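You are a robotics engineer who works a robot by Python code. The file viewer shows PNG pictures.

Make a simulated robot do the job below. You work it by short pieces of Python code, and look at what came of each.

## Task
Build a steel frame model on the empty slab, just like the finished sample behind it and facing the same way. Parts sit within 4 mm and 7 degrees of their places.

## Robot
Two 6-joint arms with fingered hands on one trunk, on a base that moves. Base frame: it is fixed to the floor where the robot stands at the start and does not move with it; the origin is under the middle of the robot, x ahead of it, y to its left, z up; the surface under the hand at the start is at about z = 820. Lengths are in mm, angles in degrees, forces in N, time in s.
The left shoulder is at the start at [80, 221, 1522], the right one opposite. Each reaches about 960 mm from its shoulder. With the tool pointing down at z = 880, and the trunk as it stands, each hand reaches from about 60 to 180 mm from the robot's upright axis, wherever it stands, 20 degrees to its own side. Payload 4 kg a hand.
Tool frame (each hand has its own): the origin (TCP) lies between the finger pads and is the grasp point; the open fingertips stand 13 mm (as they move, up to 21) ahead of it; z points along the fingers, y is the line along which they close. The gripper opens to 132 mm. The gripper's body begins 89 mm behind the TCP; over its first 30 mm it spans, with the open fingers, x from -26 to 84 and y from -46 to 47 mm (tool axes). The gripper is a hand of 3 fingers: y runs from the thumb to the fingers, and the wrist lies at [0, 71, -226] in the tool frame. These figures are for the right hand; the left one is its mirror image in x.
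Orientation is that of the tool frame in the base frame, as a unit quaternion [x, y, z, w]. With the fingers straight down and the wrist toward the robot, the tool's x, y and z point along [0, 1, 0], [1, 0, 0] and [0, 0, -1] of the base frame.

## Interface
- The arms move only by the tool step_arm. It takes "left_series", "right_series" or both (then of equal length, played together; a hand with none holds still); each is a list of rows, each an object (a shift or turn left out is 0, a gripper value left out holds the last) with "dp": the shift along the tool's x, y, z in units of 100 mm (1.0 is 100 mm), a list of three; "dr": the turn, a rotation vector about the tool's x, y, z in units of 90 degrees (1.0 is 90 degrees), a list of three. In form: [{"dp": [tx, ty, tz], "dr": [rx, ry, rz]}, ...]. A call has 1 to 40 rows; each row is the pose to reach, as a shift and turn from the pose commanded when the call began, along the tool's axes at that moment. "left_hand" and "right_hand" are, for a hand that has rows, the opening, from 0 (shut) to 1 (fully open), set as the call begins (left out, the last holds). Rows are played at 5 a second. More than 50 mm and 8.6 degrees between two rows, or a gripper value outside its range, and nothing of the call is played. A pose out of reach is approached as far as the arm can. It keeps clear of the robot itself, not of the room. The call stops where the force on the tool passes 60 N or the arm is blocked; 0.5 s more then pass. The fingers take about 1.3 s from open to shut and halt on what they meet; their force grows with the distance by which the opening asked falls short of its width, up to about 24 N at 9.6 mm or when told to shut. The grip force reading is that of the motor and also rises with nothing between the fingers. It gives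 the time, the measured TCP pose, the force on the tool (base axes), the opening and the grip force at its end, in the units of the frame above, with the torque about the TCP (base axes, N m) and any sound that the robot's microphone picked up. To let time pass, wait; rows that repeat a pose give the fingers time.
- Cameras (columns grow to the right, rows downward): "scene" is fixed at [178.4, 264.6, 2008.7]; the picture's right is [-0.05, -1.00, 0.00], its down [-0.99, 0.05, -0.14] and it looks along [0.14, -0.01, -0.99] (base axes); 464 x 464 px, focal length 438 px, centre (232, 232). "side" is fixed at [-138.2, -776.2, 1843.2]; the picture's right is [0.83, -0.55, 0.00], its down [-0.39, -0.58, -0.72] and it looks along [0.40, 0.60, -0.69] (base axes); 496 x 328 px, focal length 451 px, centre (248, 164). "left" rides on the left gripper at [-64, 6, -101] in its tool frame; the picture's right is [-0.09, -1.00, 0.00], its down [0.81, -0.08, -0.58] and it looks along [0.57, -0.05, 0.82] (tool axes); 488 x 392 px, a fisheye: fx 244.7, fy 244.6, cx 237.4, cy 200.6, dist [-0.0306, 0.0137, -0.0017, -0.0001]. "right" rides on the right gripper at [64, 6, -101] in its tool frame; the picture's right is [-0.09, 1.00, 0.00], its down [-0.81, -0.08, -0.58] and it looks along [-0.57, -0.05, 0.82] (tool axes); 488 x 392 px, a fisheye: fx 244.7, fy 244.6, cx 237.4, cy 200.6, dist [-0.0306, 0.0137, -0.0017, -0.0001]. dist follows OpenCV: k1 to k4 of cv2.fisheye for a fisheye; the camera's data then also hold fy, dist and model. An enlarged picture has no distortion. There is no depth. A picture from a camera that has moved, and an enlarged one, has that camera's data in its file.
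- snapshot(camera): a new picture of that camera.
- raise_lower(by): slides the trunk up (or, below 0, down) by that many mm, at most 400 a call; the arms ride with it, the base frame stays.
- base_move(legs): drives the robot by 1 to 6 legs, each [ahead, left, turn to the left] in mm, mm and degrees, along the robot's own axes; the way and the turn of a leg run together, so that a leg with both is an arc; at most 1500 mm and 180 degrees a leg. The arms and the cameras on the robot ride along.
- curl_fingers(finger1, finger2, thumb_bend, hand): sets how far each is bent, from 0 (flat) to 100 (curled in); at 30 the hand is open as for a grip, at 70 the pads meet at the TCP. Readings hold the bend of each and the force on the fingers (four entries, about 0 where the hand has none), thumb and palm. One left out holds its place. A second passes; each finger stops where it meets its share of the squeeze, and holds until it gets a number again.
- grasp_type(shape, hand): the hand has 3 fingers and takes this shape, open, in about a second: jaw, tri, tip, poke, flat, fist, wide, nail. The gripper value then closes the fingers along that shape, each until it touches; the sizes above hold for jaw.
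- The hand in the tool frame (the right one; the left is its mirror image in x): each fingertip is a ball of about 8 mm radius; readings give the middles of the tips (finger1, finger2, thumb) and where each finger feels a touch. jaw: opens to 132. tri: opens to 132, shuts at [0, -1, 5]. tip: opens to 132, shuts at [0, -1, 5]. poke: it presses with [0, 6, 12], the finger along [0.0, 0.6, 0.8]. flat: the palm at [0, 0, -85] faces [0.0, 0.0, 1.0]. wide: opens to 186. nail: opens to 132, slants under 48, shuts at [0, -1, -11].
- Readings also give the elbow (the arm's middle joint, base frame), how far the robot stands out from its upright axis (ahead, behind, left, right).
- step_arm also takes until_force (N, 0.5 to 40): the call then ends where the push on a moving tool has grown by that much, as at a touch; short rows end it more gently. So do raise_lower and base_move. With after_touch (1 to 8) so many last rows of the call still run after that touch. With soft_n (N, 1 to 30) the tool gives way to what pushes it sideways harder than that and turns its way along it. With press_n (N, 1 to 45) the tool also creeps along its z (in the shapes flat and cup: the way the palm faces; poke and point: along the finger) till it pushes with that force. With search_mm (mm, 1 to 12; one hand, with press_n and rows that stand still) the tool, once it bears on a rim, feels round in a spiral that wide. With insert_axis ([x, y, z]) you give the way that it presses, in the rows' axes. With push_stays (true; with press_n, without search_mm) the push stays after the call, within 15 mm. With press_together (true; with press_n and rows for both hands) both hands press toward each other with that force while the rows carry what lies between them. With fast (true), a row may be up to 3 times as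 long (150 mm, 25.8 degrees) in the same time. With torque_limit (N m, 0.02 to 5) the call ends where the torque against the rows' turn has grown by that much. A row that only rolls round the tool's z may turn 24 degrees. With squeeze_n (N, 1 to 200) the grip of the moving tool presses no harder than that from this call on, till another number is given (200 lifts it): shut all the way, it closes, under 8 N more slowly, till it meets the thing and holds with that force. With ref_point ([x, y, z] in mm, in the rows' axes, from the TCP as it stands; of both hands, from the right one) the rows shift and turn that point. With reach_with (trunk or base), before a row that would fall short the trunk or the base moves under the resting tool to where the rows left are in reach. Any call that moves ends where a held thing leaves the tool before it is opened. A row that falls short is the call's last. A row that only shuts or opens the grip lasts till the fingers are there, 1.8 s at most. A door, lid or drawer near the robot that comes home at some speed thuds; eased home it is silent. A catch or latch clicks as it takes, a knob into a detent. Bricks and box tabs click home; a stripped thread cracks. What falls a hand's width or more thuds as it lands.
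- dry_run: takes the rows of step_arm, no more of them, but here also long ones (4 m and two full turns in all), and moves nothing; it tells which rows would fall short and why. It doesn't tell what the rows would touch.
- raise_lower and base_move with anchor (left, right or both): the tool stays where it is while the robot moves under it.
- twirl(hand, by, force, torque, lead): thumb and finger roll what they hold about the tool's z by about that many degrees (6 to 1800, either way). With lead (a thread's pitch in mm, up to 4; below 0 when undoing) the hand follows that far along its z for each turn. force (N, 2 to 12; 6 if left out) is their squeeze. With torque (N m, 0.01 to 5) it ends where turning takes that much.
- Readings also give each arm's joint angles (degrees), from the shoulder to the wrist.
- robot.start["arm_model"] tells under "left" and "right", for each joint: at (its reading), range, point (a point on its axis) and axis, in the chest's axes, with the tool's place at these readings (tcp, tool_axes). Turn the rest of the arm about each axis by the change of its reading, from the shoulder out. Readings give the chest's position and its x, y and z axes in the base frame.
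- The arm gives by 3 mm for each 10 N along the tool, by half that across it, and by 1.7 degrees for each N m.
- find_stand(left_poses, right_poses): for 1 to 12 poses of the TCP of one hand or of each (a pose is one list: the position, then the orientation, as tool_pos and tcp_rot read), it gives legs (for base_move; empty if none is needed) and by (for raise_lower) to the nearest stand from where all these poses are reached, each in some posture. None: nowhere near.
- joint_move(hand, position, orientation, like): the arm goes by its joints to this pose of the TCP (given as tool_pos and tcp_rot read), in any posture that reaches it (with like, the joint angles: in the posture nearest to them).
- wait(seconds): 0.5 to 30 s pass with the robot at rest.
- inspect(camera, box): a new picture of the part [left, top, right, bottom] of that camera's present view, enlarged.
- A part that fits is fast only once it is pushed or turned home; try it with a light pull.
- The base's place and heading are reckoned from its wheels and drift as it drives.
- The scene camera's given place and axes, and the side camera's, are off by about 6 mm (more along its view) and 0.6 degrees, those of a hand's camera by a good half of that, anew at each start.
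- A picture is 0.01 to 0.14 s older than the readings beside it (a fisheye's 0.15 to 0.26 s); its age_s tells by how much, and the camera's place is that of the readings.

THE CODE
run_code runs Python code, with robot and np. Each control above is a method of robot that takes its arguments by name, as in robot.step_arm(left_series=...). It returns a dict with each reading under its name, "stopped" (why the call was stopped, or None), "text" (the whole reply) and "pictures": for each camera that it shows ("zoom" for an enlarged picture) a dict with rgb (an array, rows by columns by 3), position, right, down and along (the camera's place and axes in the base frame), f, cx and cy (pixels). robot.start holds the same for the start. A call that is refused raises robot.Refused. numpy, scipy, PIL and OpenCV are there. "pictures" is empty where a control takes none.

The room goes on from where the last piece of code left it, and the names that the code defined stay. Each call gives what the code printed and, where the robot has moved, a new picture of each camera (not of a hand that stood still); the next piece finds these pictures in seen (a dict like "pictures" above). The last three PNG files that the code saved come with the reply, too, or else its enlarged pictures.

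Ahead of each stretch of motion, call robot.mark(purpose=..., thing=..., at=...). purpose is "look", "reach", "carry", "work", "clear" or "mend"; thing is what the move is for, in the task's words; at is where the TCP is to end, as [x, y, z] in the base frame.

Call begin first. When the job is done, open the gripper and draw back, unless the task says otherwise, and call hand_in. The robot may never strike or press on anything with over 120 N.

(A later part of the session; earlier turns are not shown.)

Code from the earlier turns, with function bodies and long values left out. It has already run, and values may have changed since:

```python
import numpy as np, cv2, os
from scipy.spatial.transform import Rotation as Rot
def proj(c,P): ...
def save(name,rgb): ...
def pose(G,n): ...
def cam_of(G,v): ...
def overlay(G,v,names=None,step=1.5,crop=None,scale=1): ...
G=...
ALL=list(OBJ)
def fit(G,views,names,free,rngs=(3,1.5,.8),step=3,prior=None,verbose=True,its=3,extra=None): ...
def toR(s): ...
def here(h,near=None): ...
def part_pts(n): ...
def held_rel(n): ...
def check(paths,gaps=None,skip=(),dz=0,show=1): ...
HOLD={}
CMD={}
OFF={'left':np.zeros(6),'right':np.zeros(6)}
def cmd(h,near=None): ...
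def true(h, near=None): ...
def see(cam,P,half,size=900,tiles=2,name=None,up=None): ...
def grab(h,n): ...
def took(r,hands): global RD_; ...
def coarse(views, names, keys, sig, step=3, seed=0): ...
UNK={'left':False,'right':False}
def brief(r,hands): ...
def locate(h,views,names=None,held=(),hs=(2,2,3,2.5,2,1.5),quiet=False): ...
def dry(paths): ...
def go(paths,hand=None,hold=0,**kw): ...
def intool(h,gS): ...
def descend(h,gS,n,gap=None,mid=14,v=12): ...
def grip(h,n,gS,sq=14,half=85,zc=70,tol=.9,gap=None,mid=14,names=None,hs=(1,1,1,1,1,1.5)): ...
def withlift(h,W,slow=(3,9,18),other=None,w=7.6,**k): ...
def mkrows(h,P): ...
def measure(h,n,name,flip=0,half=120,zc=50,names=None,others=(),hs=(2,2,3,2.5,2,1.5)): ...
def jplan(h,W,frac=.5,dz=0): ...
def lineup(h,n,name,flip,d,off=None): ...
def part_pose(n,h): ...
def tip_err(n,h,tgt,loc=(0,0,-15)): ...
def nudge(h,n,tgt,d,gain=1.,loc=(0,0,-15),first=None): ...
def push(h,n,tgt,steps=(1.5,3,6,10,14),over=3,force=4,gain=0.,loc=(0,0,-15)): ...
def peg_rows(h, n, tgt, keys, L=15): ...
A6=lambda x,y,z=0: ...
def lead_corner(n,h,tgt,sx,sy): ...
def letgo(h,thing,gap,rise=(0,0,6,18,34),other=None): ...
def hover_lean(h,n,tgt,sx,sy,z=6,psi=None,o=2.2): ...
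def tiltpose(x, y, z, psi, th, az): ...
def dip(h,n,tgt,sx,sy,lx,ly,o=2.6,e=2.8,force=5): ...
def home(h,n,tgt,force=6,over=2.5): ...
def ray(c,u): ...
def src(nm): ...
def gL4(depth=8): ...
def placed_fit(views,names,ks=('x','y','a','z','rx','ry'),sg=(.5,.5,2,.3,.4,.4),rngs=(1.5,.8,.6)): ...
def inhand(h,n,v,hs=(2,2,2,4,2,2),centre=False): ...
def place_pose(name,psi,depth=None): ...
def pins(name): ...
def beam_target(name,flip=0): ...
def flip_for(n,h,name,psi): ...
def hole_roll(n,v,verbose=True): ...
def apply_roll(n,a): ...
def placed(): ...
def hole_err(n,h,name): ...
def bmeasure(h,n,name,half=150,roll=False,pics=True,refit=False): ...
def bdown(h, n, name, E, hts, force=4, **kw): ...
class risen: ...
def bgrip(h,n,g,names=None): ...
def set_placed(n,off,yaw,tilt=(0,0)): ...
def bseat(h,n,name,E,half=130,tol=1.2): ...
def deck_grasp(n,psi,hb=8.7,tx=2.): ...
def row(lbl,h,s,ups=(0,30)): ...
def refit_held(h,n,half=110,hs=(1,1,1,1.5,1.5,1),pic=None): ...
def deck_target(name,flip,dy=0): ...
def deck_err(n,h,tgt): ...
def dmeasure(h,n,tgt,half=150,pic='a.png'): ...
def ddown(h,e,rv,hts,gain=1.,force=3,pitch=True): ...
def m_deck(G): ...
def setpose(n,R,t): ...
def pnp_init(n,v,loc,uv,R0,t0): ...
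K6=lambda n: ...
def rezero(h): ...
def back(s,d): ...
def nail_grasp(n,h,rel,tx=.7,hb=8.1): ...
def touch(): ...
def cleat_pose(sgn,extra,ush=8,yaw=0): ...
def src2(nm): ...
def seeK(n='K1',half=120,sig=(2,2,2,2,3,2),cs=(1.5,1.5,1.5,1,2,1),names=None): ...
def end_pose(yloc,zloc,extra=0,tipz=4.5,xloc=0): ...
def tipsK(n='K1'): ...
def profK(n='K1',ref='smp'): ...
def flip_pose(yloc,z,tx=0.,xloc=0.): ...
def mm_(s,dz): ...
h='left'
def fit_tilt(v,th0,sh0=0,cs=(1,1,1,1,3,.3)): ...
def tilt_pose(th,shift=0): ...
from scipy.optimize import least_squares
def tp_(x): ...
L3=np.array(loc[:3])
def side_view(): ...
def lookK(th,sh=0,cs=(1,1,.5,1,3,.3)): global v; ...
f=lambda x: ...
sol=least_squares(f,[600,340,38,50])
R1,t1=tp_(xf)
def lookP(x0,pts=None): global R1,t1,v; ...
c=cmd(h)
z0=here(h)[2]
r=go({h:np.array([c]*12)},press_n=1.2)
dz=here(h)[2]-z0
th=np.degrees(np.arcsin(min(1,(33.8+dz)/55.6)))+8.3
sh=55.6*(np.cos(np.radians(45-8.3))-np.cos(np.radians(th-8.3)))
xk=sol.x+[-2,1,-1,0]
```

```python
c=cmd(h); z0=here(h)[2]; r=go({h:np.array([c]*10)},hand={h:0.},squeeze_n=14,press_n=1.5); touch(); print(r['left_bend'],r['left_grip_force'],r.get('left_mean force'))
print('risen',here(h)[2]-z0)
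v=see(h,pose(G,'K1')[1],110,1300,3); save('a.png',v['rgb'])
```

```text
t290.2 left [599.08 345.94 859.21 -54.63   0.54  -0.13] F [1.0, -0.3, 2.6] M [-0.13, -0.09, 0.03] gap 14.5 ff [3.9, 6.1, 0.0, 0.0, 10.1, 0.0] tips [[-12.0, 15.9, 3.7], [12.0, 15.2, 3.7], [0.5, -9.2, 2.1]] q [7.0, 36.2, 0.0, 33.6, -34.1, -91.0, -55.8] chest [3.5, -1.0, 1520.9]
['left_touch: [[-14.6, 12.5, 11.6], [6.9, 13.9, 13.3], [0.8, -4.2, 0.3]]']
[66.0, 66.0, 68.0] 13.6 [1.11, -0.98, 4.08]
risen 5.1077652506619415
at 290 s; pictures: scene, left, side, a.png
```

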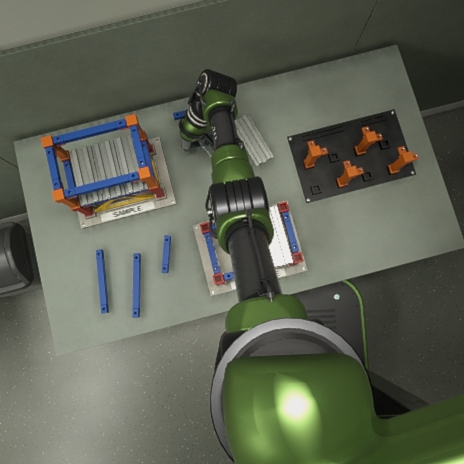

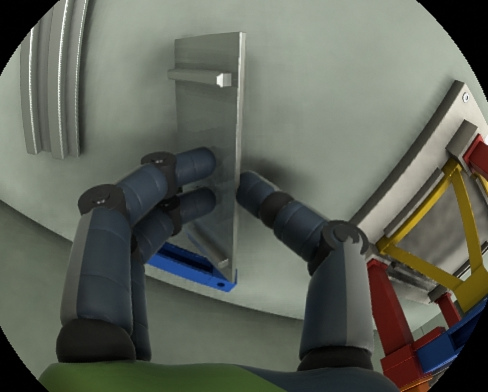

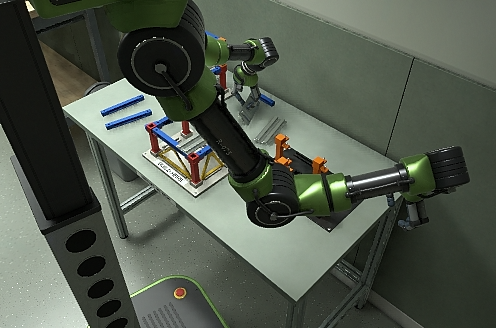

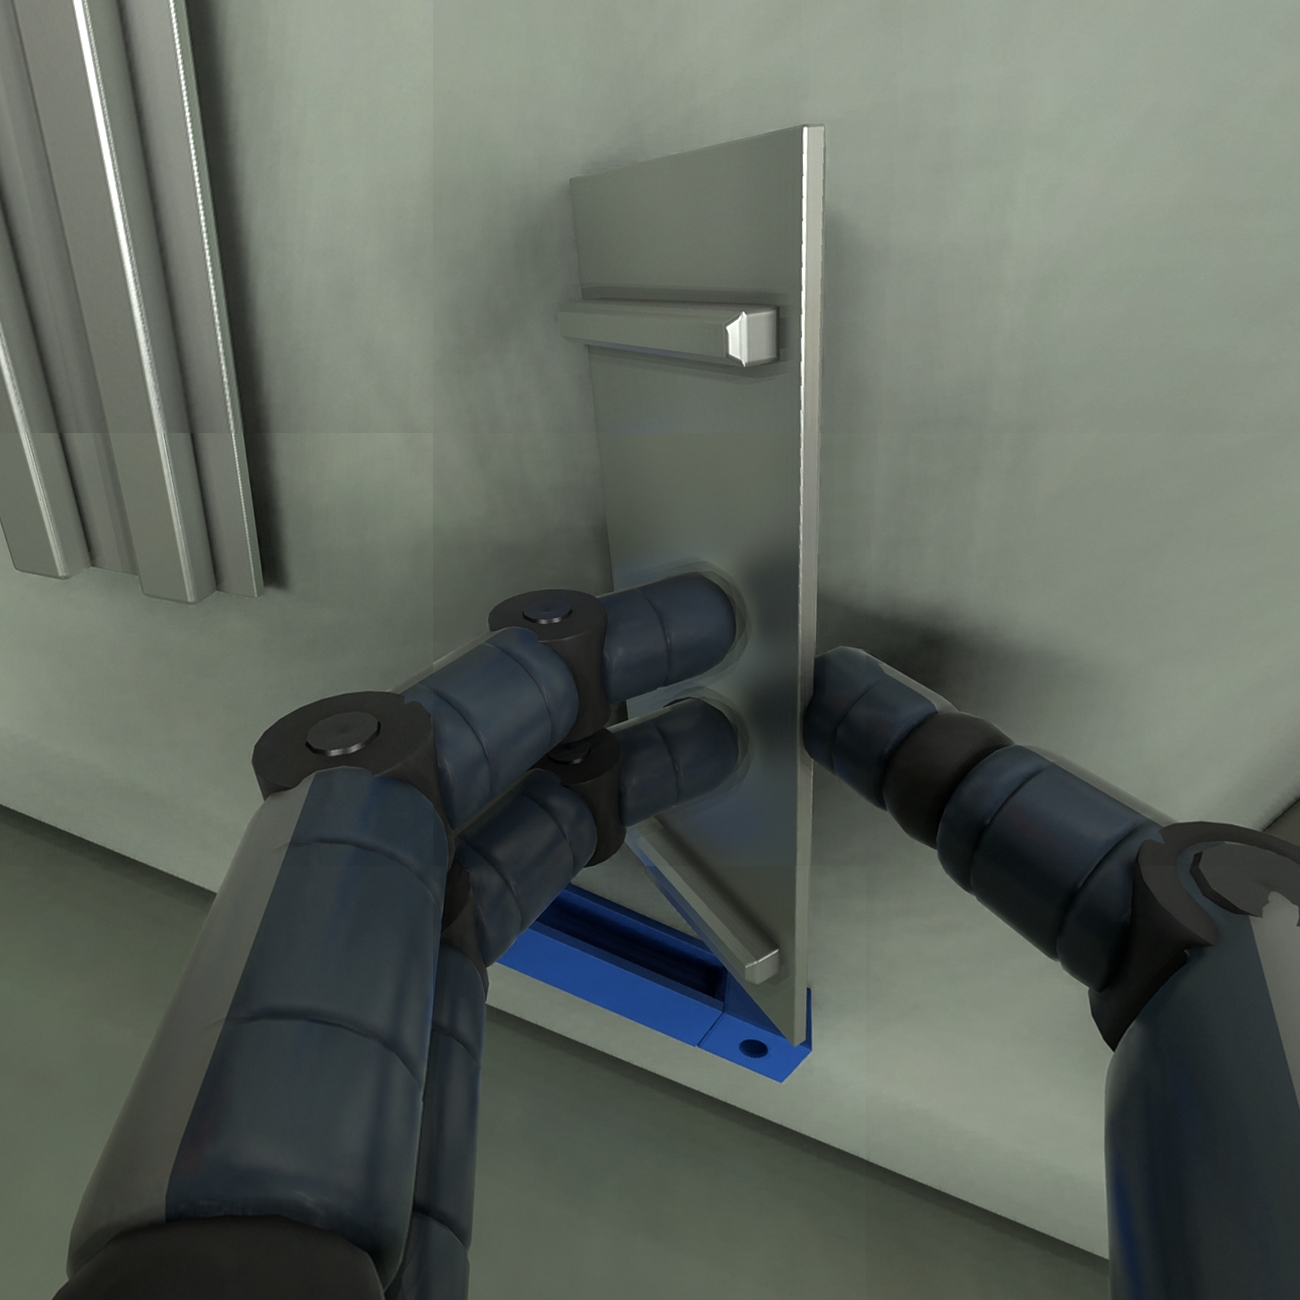

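```python
locate(h,[v],names=['smp','S2','K2']+[x for x in ALL if x[:2]=='s_']); c=cmd(h); s=true(h)
d=np.array([-20,4,12.5,-3,0,0.]); P=np.array([c+d*f for f in (.06,.18,.32,.46,.6,.73,.85,.95,1)])
robot.mark(purpose='mend',thing='fallen deck panel',at=[float(x) for x in (s+d)[:3]])
r=go({h:P},press_n=1.5); touch(); print(r['left_bend'],r['left_grip_force'],r.get('left_mean force'))
v=see(h,true(h)[:3]-[0,0,25],110,1300,3); save('a.png',v['rgb']); locate(h,[v],names=['smp','S2','K2']+[x for x in ALL if x[:2]=='s_'])
```

```text
fit n 393 median |e| mm 0.105
left true [599.13 345.25 858.72 -54.61   0.44  -0.13] corr [ 0.17 -0.84 -0.49  0.08  0.06  0.02] read-true [0.17 0.05 1.18] cmd-true [-0.67 -1.17  5.08 -0.25 -0.42  0.15]
t292.4 left [577.76 348.86 865.89 -57.41   0.54   0.04] F [1.0, 0.2, -0.1] M [-0.05, -0.04, 0.02] gap 13.4 ff [3.0, 3.8, 0.0, 0.1, 9.0, 0.0] tips [[-11.8, 15.0, 3.6], [12.3, 12.9, 3.9], [-0.2, -7.0, 0.7]] q [7.5, 28.7, 0.0, 47.7, -35.4, -94.5, -62.0] chest [3.5, -0.8, 1520.9]
['left_touch: [[-13.2, 10.0, 8.6], [10.4, 7.6, 8.3], [-0.7, -1.7, 1.8]]']
[66.0, 68.0, 68.0] 13.9 None
fit n 232 median |e| mm 0.100
left true [578.4  348.92 865.22 -57.44   0.52   0.05] corr [ 0.62  0.05 -0.69  0.02 -0.   -0.03] read-true [-0.9  -0.42  0.48] cmd-true [ 0.05 -0.84  5.08 -0.42 -0.51 -0.03]
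at 292 s; pictures: scene, left, side, a.png
```

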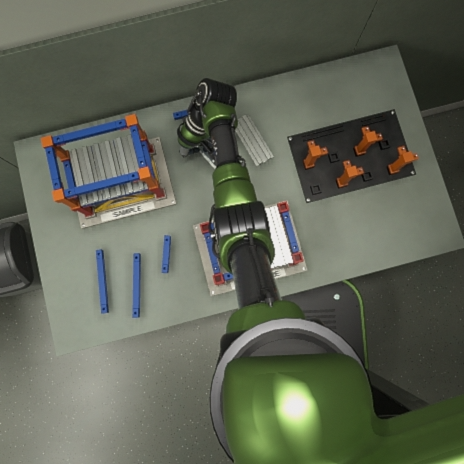

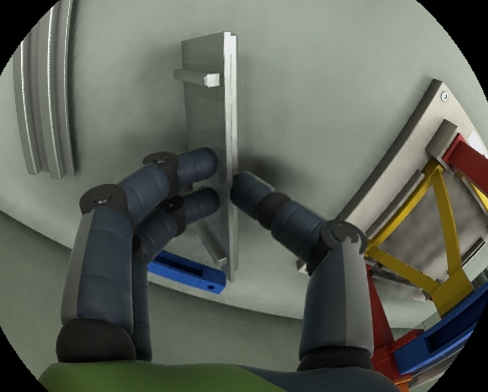

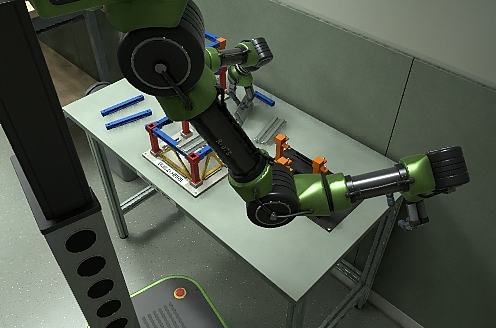

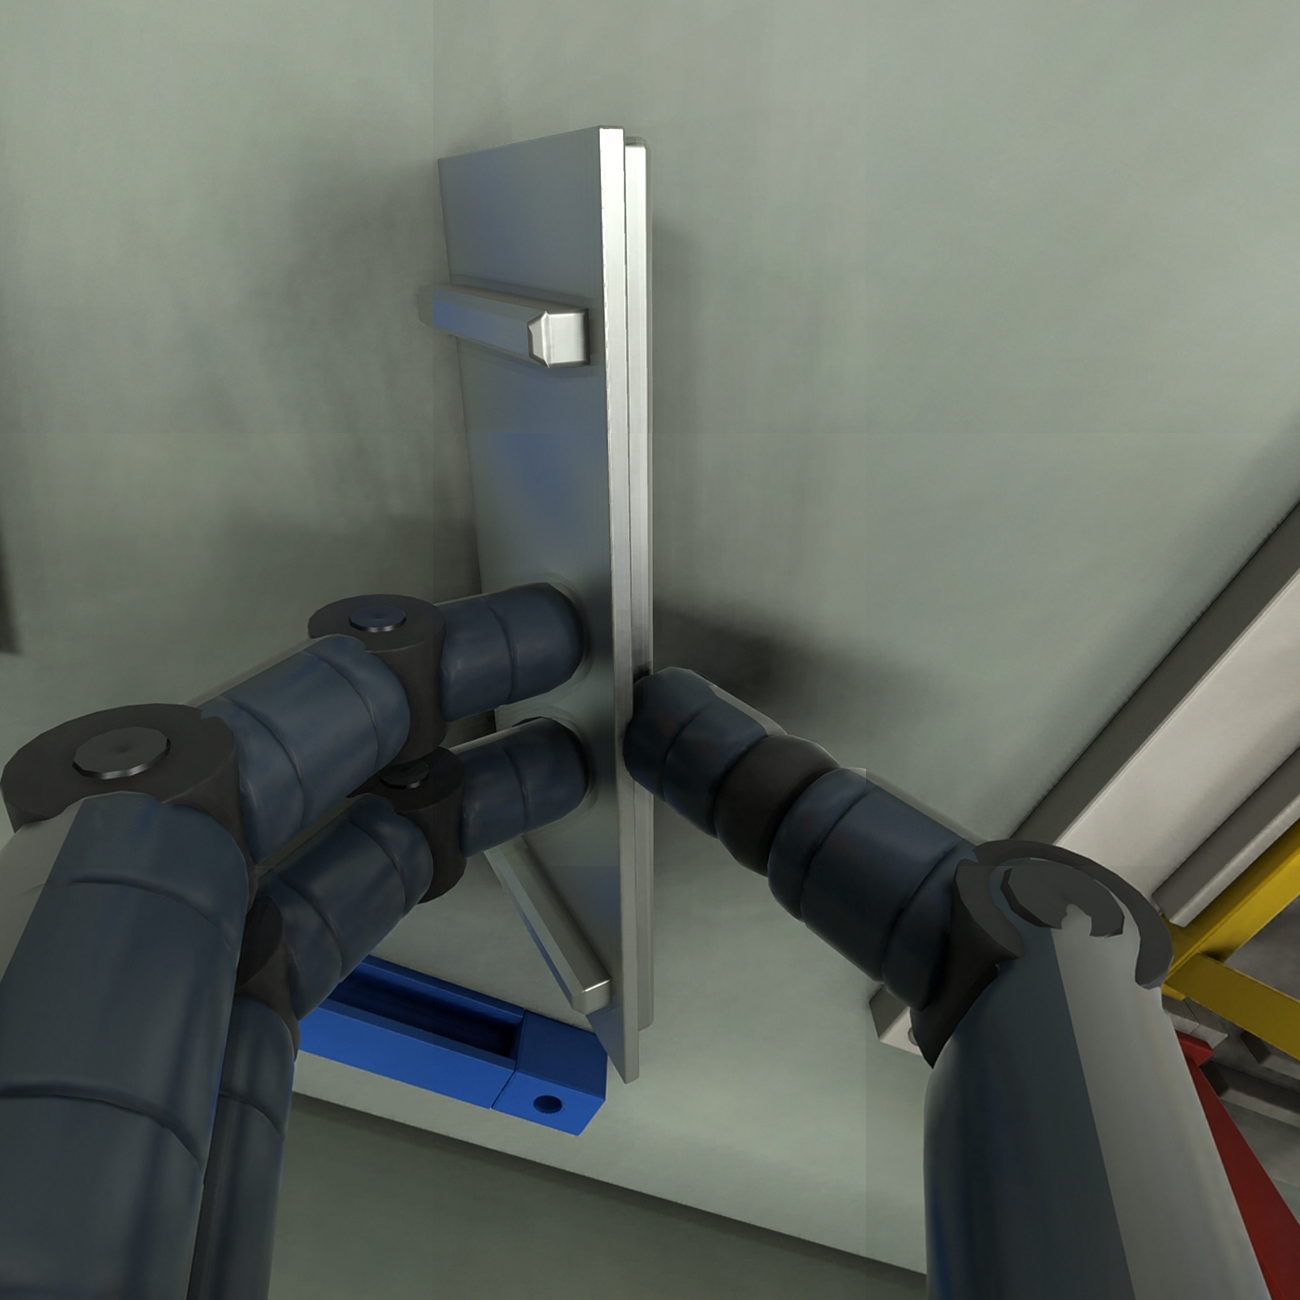

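```python
cam=cam_of(G,v); U3=np.array([(438,160),(599,128),(626,1082)],float)
f=lambda x:(proj(cam,L3@tp_(x)[0].T+tp_(x)[1])-U3).ravel()
sol=least_squares(f,[580,355,37,60]); print(sol.x,sol.fun)
setpose('K1',*tp_(sol.x)); ks=K6('K1'); pr={k:(G[k],s) for k,s in zip(ks,(1,1,1,1,2,.5))}
fit(G,[v],['K1'],ks,rngs=(.8,.6,.5),step=1.5,prior=pr,verbose=False); print([round(float(G[k]),2) for k in ks])
save('a.png',overlay(G,v,['K1','smp','S2','K2'],step=4)); xf=sol.x.copy(); xf[3]=0; R1,t1=tp_(xf); side_view(); tipsK()
for dz in (0,-40):
  for (x,y,psi) in ((560,345,290),(545,340,282),(530,340,275),(520,345,270),(520,350,262)):
    print(dz,x,y,psi,[mm_([x,y,874,psi,tx,0],dz) for tx in (0,-20,-30,-40,-45,-50,-55)])
```

```text
[575.17 352.1   37.97  60.17] [-2.11 -0.26  1.3  -1.31  0.1   5.2 ]
[590.5, 332.2, 27.83, 37.96, -119.64, -0.15]
panel [[-14.4, 0.7], [-11.7, -0.8], [-0.6, 2.8], [18.4, 36.2], [15.8, 47.5]] tips [[0.9, 41.7], [0.7, 41.4], [21.7, 44.5]]
[576.55 329.9  861.75] [-12.37 -15.42  -0.98]
[595.73 344.64 861.45] [ 11.82 -15.02  -0.96]
[574.47 354.71 864.45] [  1.25 -28.05  15.8 ]
0 560 345 290 [np.float64(22.8), np.float64(18.0), -99, -99, -99, -99, -99]
0 545 340 282 [np.float64(25.7), np.float64(20.4), np.float64(17.6), -99, -99, -99, -99]
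0 530 340 275 [np.float64(29.0), np.float64(24.2), np.float64(20.8), np.float64(17.0), np.float64(15.4), -99, -99]
0 520 345 270 [np.float64(32.1), np.float64(28.0), np.float64(24.6), np.float64(20.4), np.float64(17.9), np.float64(15.4), -99]
0 520 350 262 [np.float64(36.7), np.float64(35.0), np.float64(31.8), np.float64(27.4), np.float64(24.7), np.float64(21.6), np.float64(18.1)]
-40 560 345 290 [np.float64(17.0), np.float64(12.4), np.float64(10.4), -99, -99, -99, -99]
-40 545 340 282 [np.float64(20.2), np.float64(16.0), np.float64(13.4), np.float64(10.5), np.float64(9.3), -99, -99]
-40 530 340 275 [np.float64(23.7), np.float64(20.3), np.float64(17.6), np.float64(14.3), np.float64(12.3), np.float64(10.2), np.float64(8.0)]
-40 520 345 270 [np.float64(26.8), np.float64(24.3), np.float64(21.8), np.float64(18.4), np.float64(16.3), np.float64(14.0), np.float64(11.3)]
-40 520 350 262 [np.float64(32.1), np.float64(31.5), np.float64(29.3), np.float64(26.0), np.float64(23.8), np.float64(21.3), np.float64(18.5)]
at 292 s; pictures: a.png
```

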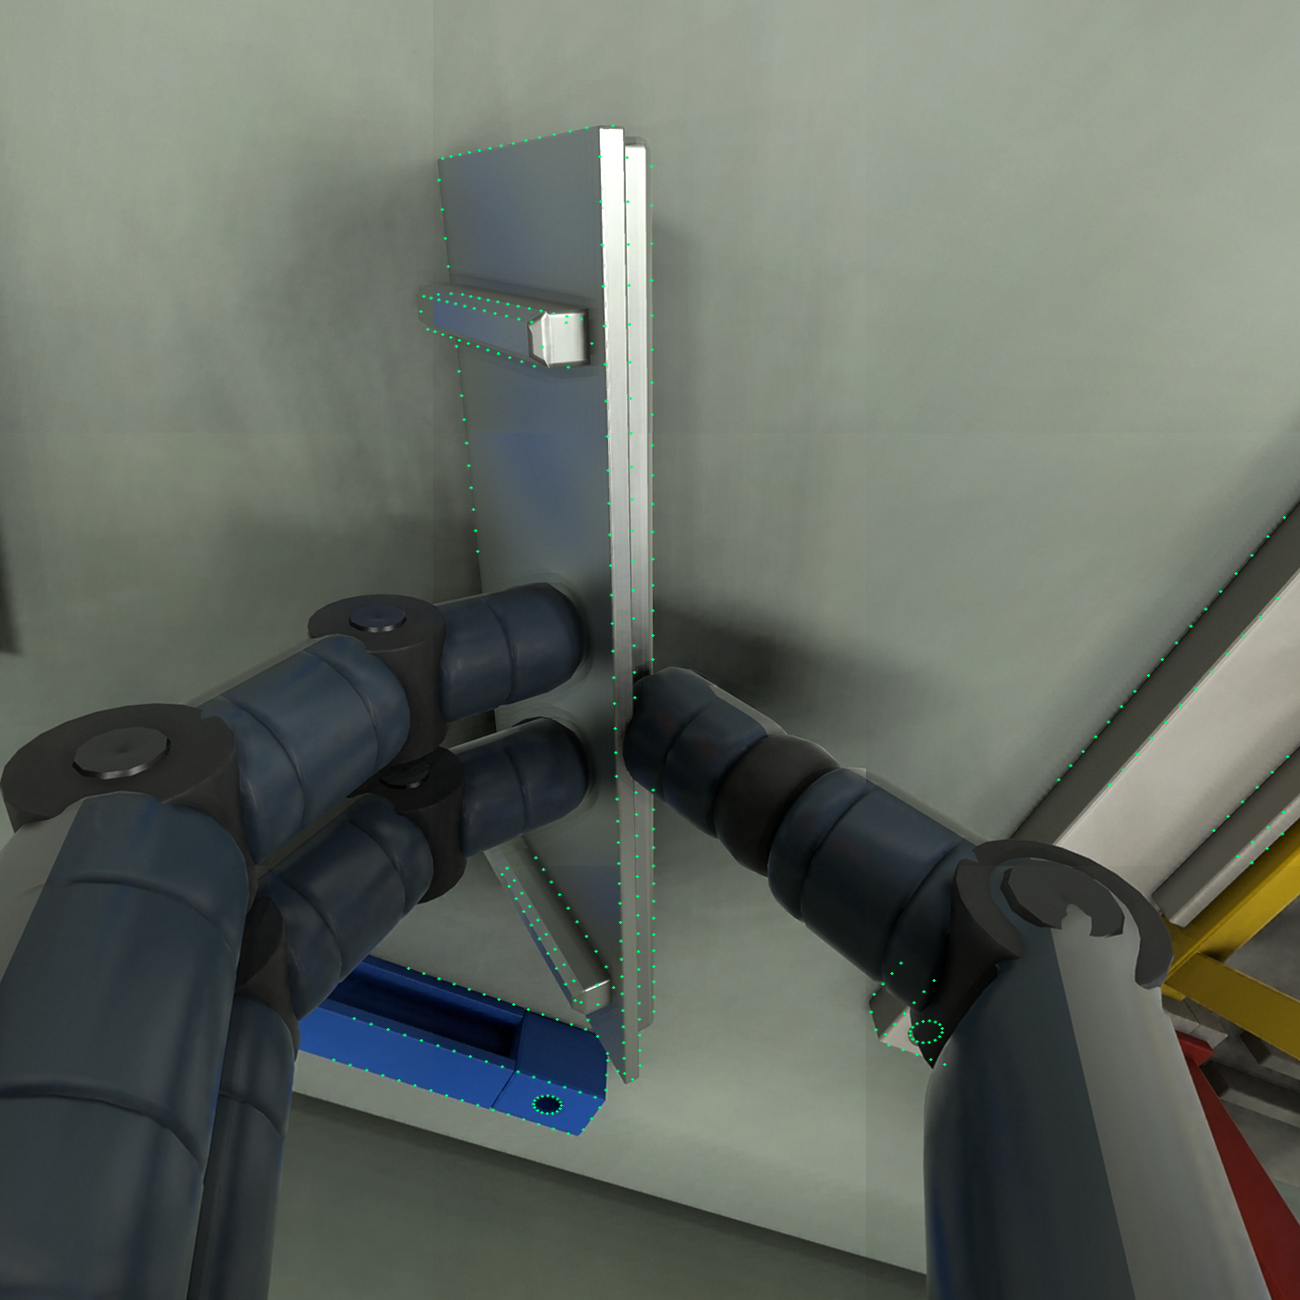

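```python
grab(h,'K1'); s=true(h); Rr,tr=held_rel('K1'); PK=part_pts('K1')@Rr.T+tr
def footed(x,y,psi,tx,lift):
    e=np.array([x,y,0,psi,tx,0.]); e[2]=820+lift-(PK@toR(e).T)[:,2].min(); return e
l0=(PK@toR(s).T+s[:3])[:,2].min()-820; print('foot now',l0)
fin=np.array([527,362,-91.,-48]); st=s[[0,1,3,4]]
P=[]
for f,g_ in ((.03,.01),(.1,.04),(.21,.1),(.34,.19),(.47,.29),(.6,.41),(.72,.53),(.82,.65),(.9,.77),(.96,.88),(.99,.96),(1,1)):
    x=st+(fin-st)*np.array([f,f,f,g_]); P.append(footed(*x,l0+min(1.5,g_*10)))
P=np.array(P); print(np.round(P,1)); check({h:P},{h:12},show=2)
E=np.array([back(P[-1],d) for d in (0,15,30)]); check({h:E},{h:40},skip=('K1',)); dry({h:P+OFF[h]})
```

```text
in hand [ 1.18 20.45 17.52]
foot now -1.0630863007836524
[[576.9 349.3 865.5 -58.4   0.    0. ]
 [573.3 350.2 866.7 -60.8  -1.4   0. ]
 [567.6 351.7 868.8 -64.5  -4.3   0. ]
 [560.9 353.4 871.4 -68.8  -8.7   0. ]
 [554.2 355.1 873.3 -73.2 -13.5   0. ]
 [547.6 356.8 875.2 -77.6 -19.4   0. ]
 [541.4 358.3 876.5 -81.6 -25.2   0. ]
 [536.3 359.6 877.3 -85.  -31.    0. ]
 [532.1 360.7 877.7 -87.6 -36.8   0. ]
 [529.1 361.5 877.6 -89.7 -42.2   0. ]
 [527.5 361.9 877.2 -90.7 -46.1   0. ]
 [527.  362.  876.9 -91.  -48.    0. ]]
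 0 | l [577 349 866 -58   0   0] q[  7  29  47 -36 -94 -63] m 21   33 table held   -1 table | arms 302
 2 | l [568 352 869 -64  -4   0] q[  6  27  50 -41 -94 -67] m 21   35 table held   -0 table | arms 302
 4 | l [554 355 873 -73 -14   0] q[  2  24  53 -51 -94 -71] m 21   37 table held    0 table | arms 302
 6 | l [541 358 876 -82 -25   0] q[ -2  21  53 -63 -93 -71] m 22   38 table held    0 table | arms 302
 8 | l [532 361 878 -88 -37   0] q[ -6  19  49 -74 -93 -67] m 22   37 table held    0 table | arms 302
10 | l [528 362 877 -91 -46   0] q[ -9  21  39 -82 -95 -60] m 20   33 table held    0 table | arms 301
11 | l [527 362 877 -91 -48   0] q[ -9  22  36 -84 -96 -58] m 19   31 table held    0 table | arms 301
{'left m': (19.0, 11), 'left': (31.3, 'table', 11), 'arms': (301, 9)}
 0 | l [527 362 877 -91 -48   0] q[ -9  22  36 -84 -96 -58] m 19   24 table held    0 table | arms 301
 1 | l [527 351 887 -91 -48   0] q[-11  21  40 -83 -98 -61] m 17   26 c10 held   10 table | arms 300
 2 | l [527 340 897 -91 -48   0] q[-12  20  44 -83 -99 -63] m 16   22 c10 held   20 table | arms 300
{'left m': (15.9, 2), 'left': (22.1, 'c10', 2), 'arms': (300, 1)}
['every row is in reach']
at 292 s; pictures: scene, side
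```

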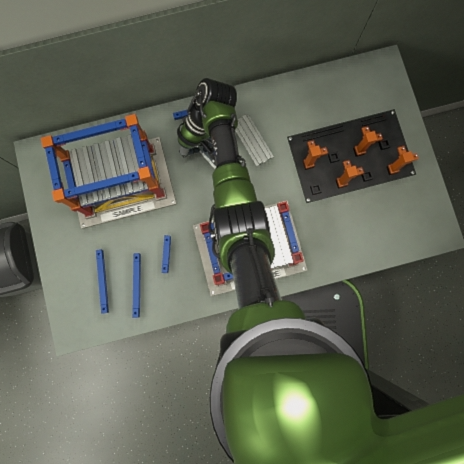

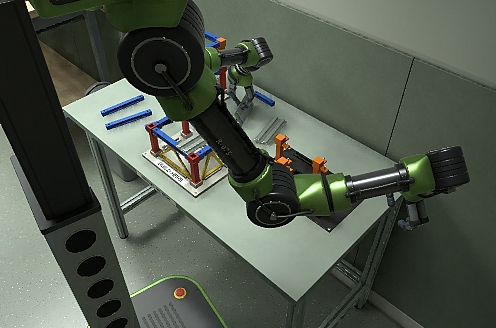

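```python
P2=P+np.array([[0,0,min(1.,i*.4),0,0,0] for i in range(len(P))])
robot.mark(purpose='mend',thing='fallen deck panel',at=[float(x) for x in P2[-1][:3]])
r=go({h:P2+OFF[h]}); touch()
v=see(h,true(h)[:3]-[0,0,25],130,1300,3); save('a.png',overlay(G,v,['K1','smp','S2','K2'],step=4))
v2=see('scene',true(h)[:3]-[0,0,25],120,900,2); save('b.png',v2['rgb'])
```

```text
t295.3 left [524.6  363.24 879.12 -91.55 -48.01  -0.24] F [0.2, -0.1, -1.9] M [-0.01, -0.01, -0.02] gap 8.5 ff [4.1, 4.4, 0.0, 0.1, 10.6, 0.0] tips [[-11.6, 14.2, 4.2], [12.6, 12.4, 4.9], [0.2, -4.2, 1.2]] q [-9.4, 20.8, 0.0, 38.6, -84.3, -95.9, -59.0] chest [3.4, -1.3, 1520.9]
['left_touch: [[-12.3, 8.3, 6.3], [11.3, 5.2, 5.4], [0.2, 0.1, 2.4]]']
at 295 s; pictures: scene, left, side, a.png, b.png
```

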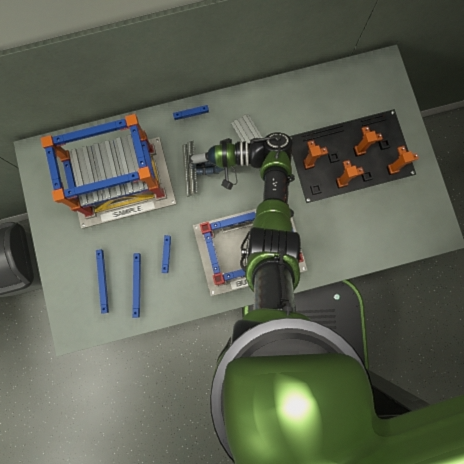

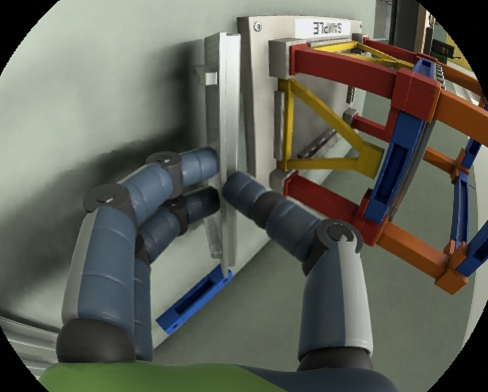

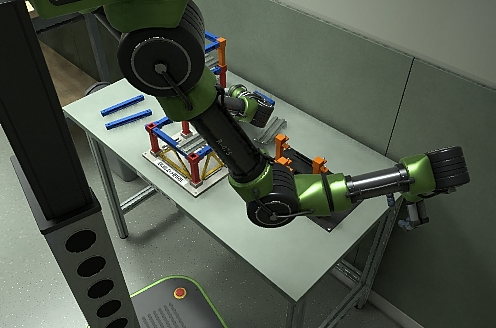

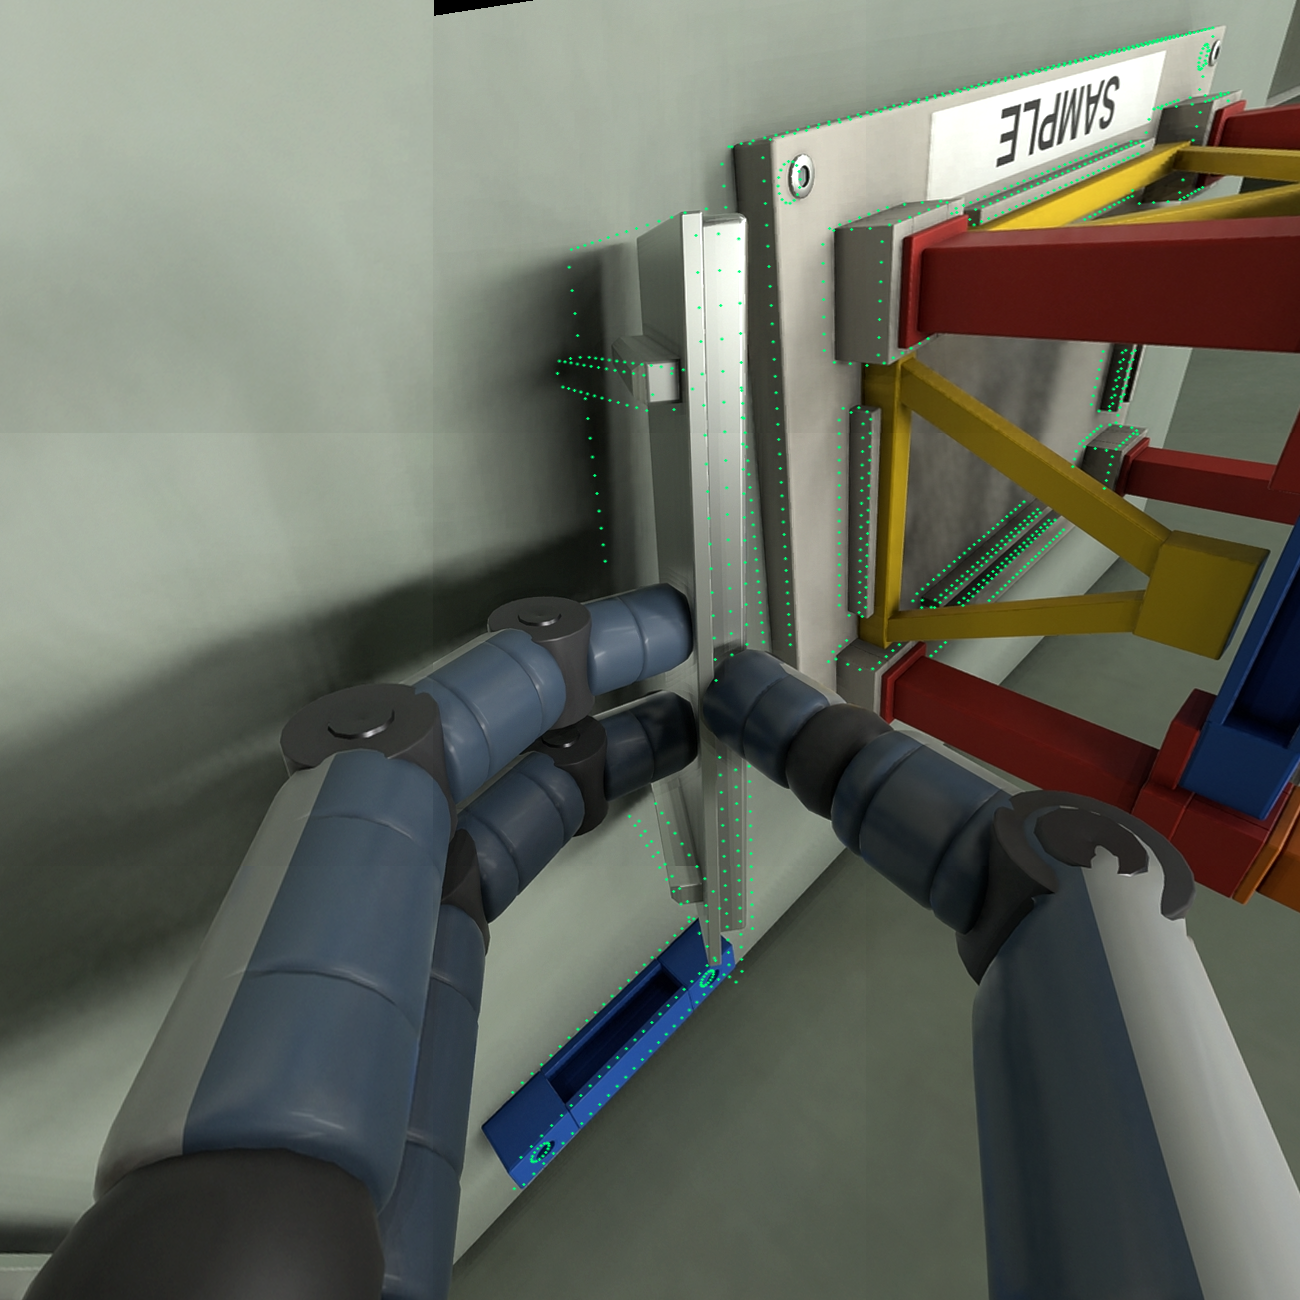

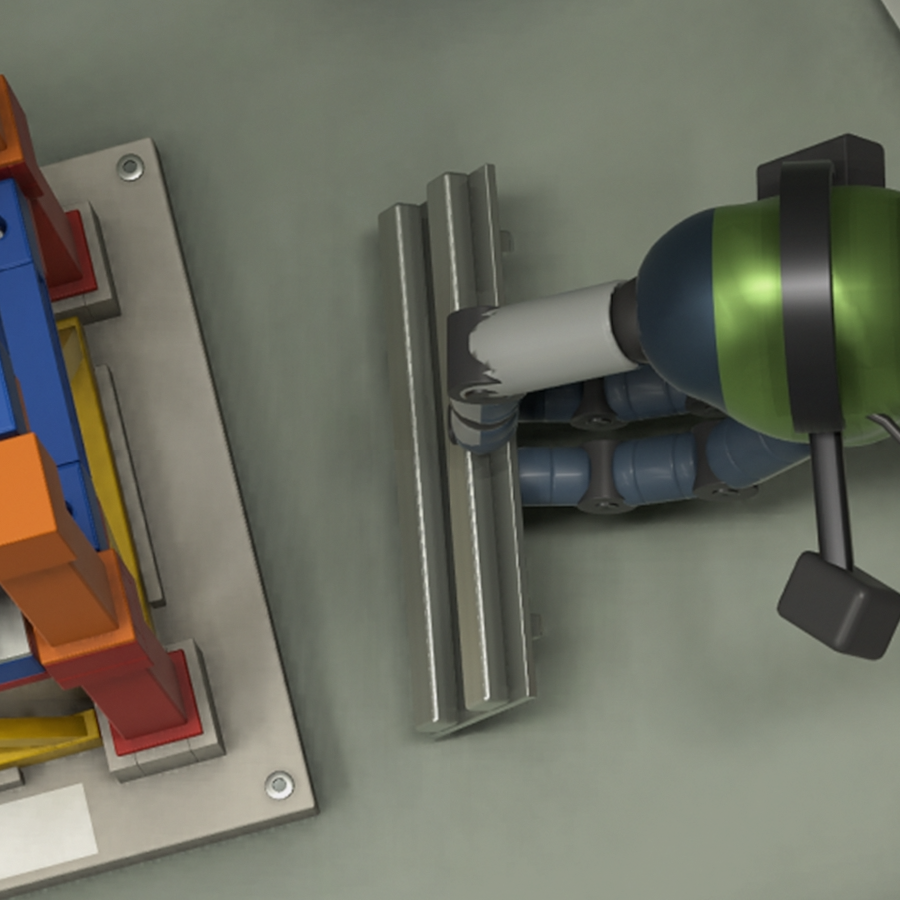

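```python
locate(h,[v],names=['smp','S2','K2']+[x for x in ALL if x[:2]=='s_'])
R,t=pose(G,'K1'); HOLD.pop('K1'); s=true(h); piv=s[:3]+toR(s)@[0,4,2]; Rr_=Rot.from_rotvec(np.radians(15)*R[:,0]).as_matrix(); setpose('K1',Rr_@R,piv+Rr_@(t-piv))
ks=K6('K1'); pr={k:(G[k],s_) for k,s_ in zip(ks,(2,2,2,2,5,2))}
coarse([v],['K1'],ks,(1,1,1,1,2,.5),step=2); fit(G,[v],['K1'],ks,rngs=(1,.6,.5),step=1.5,prior=pr,verbose=False); print([round(float(G[k]),2) for k in ks])
save('a.png',overlay(G,v,['K1','smp','S2','K2'],step=4)); save('b.png',overlay(G,v2,['K1','smp'],step=4)); tipsK(); profK()
R,t=pose(G,'K1'); W_=part_pts('K1')@R.T+t; print('lowest',W_[W_[:,2].argmin()], [ (t+R@[x,y,z])[2]-820 for x in(-52,52) for y,z in ((24.5,0),(27.8,6.1))])
```

```text
fit n 2696 median |e| mm 0.175
left true [525.16 362.15 877.43 -91.37 -47.74  -0.08] corr [ 0.53 -0.85 -1.43 -0.28 -0.1   0.06] read-true [-0.76  0.95  1.07] cmd-true [ 1.89 -0.99  5.57 -0.05 -0.77  0.05]
[585.18, 339.08, 12.42, 37.96, -104.64, -0.15]
[513.41 355.97 864.1 ] [-46.12 -45.24  47.58]
[537.64 357.15 864.94] [-26.29 -42.47  33.86]
[525.45 365.85 879.73] [-30.5  -60.41  44.01]
-72.9 [(-27.8, 6.1, [-40.8, -264.6, 37.6]), (-19.2, 17, [-44.4, -257.1, 26.6]), (19.2, 17, [-40.1, -265.8, -10.6]), (27.8, 9.2, [-35.9, -274.5, -16.9]), (27.8, 6.1, [-34.6, -277.2, -16.1])]
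72.9 [(-27.8, 6.1, [90.5, -201.3, 38.0]), (-19.2, 17, [86.9, -193.8, 27.0]), (19.2, 17, [91.2, -202.5, -10.2]), (27.8, 9.2, [95.5, -211.2, -16.5]), (27.8, 6.1, [96.8, -213.9, -15.8])]
lowest [526.62 295.79 803.02] [np.float64(-11.359742122240277), np.float64(-16.094411705505422), np.float64(-11.090014209260971), np.float64(-15.824683792526116)]
at 295 s; pictures: a.png, b.png
```

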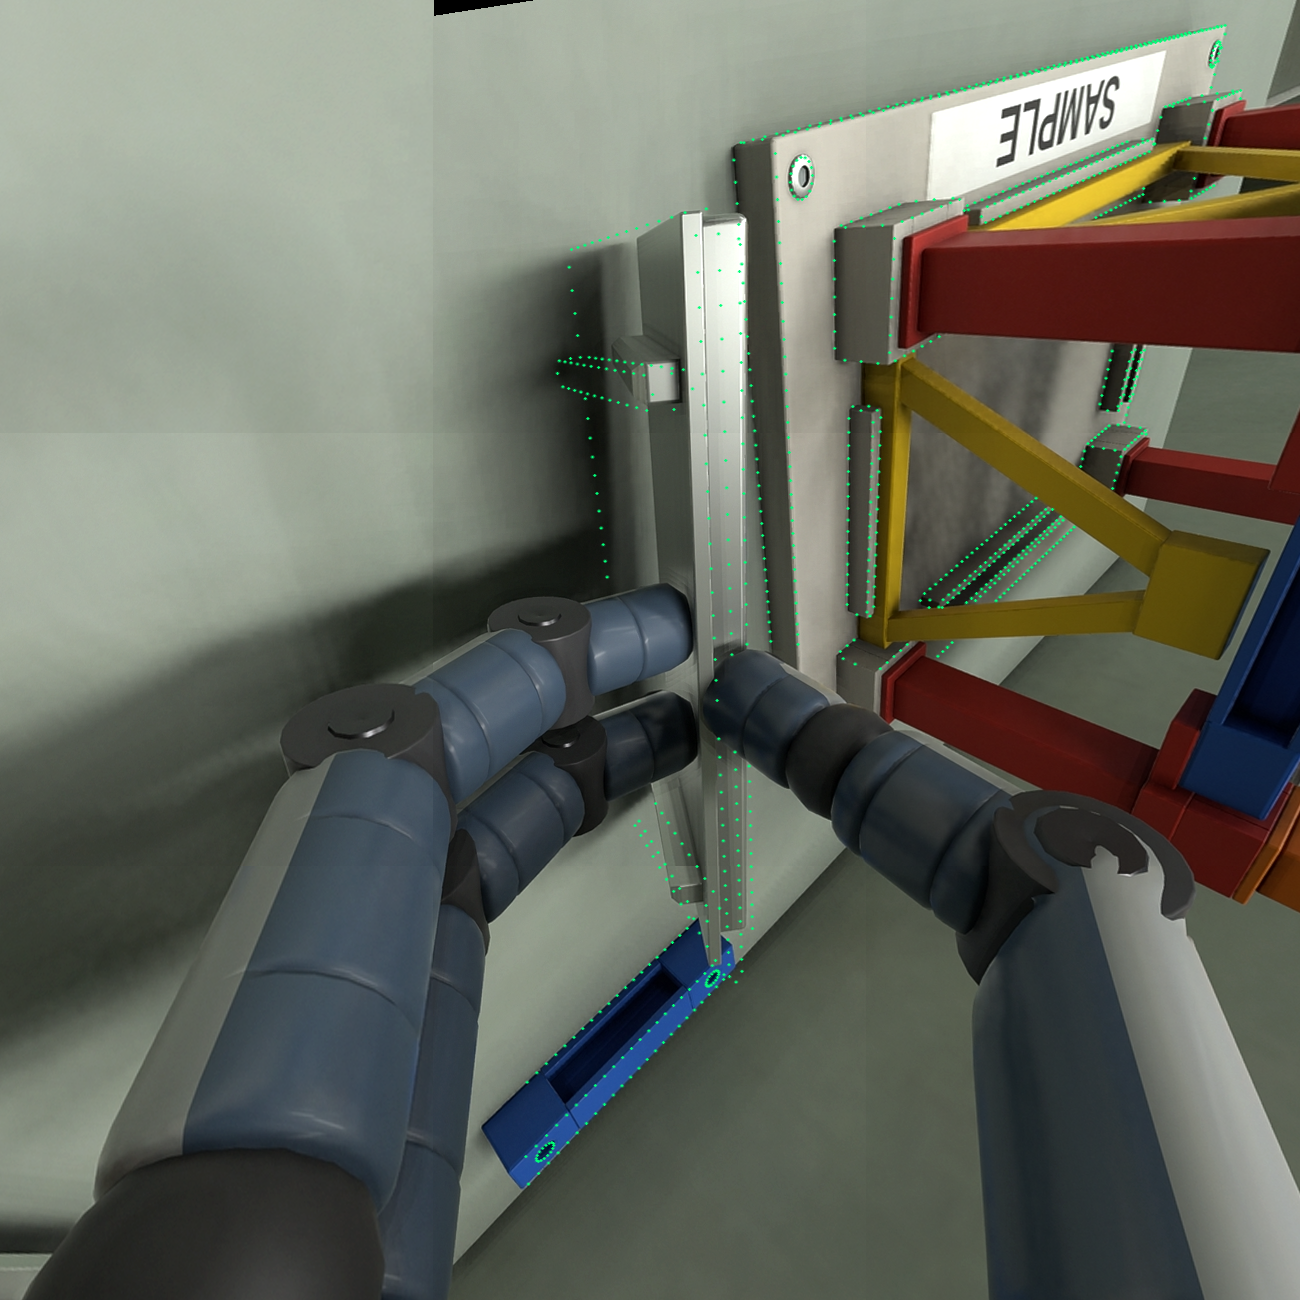

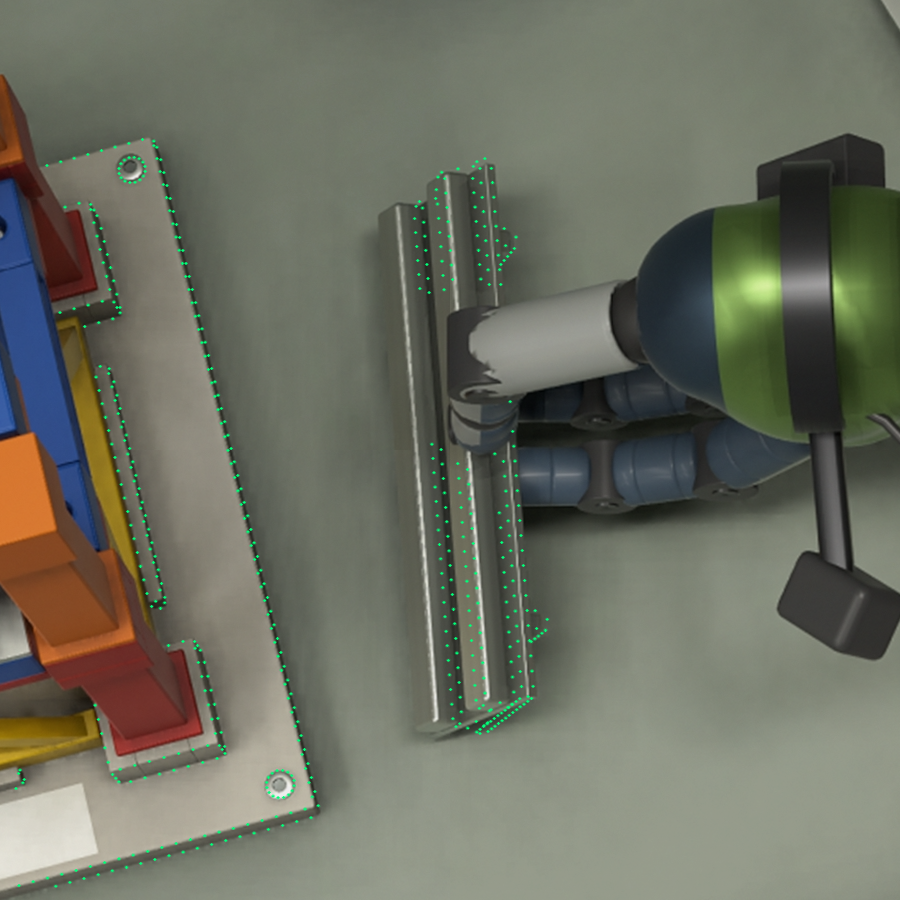

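```python
s=true(h); R=toR(s)@Rr; t=s[:3]+toR(s)@tr; piv=s[:3]+toR(s)@[0,4,2]; Rr_=Rot.from_rotvec(np.radians(15)*R[:,0]).as_matrix(); setpose('K1',Rr_@R,piv+Rr_@(t-piv))
v=see(h,true(h)[:3]-[0,0,25],130,1300,3); v2=see('scene',true(h)[:3]-[0,0,25],120,900,2)
ks=K6('K1'); pr={k:(G[k],s_) for k,s_ in zip(ks,(2,2,2,2,5,2))}
coarse([v,v2],['K1'],ks,(1,1,1,1,2,.5),step=2); fit(G,[v,v2],['K1'],ks,rngs=(1,.6,.5),step=1.5,prior=pr,verbose=False); print([round(float(G[k]),2) for k in ks])
save('a.png',overlay(G,v,['K1','smp','S2','K2'],step=4)); save('b.png',overlay(G,v2,['K1','smp'],step=4)); tipsK(); profK()
R,t=pose(G,'K1'); print([np.round(t+R@[x,y,z]-[0,0,820],1) for x in(-52,52) for y,z in ((24.5,0),(27.8,6.1))])
```

```text
[525.59, 368.52, 28.1, 2.24, -55.15, -2.62]
[513.41 355.97 864.1 ] [-11.93 -20.43  -0.47]
[537.64 357.15 864.94] [ 12.35 -20.08  -0.44]
[525.45 365.85 879.73] [  1.2  -27.4   15.84]
-72.9 [(-27.8, 6.1, [-96.3, -201.1, 51.1]), (-19.2, 17, [-93.8, -187.4, 50.3]), (19.2, 17, [-88.6, -166.0, 18.8]), (27.8, 9.2, [-88.3, -167.6, 7.3]), (27.8, 6.1, [-88.7, -170.1, 5.5])]
72.9 [(-27.8, 6.1, [47.2, -226.3, 57.8]), (-19.2, 17, [49.6, -212.7, 56.9]), (19.2, 17, [54.8, -191.3, 25.5]), (27.8, 9.2, [55.1, -192.9, 14.0]), (27.8, 6.1, [54.7, -195.4, 12.2])]
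[array([474.1, 380.5,   5.7]), array([473.7, 387.4,   6.5]), array([577.9, 384.6,  10.5]), array([577.6, 391.5,  11.2])]
at 295 s; pictures: a.png, b.png
```

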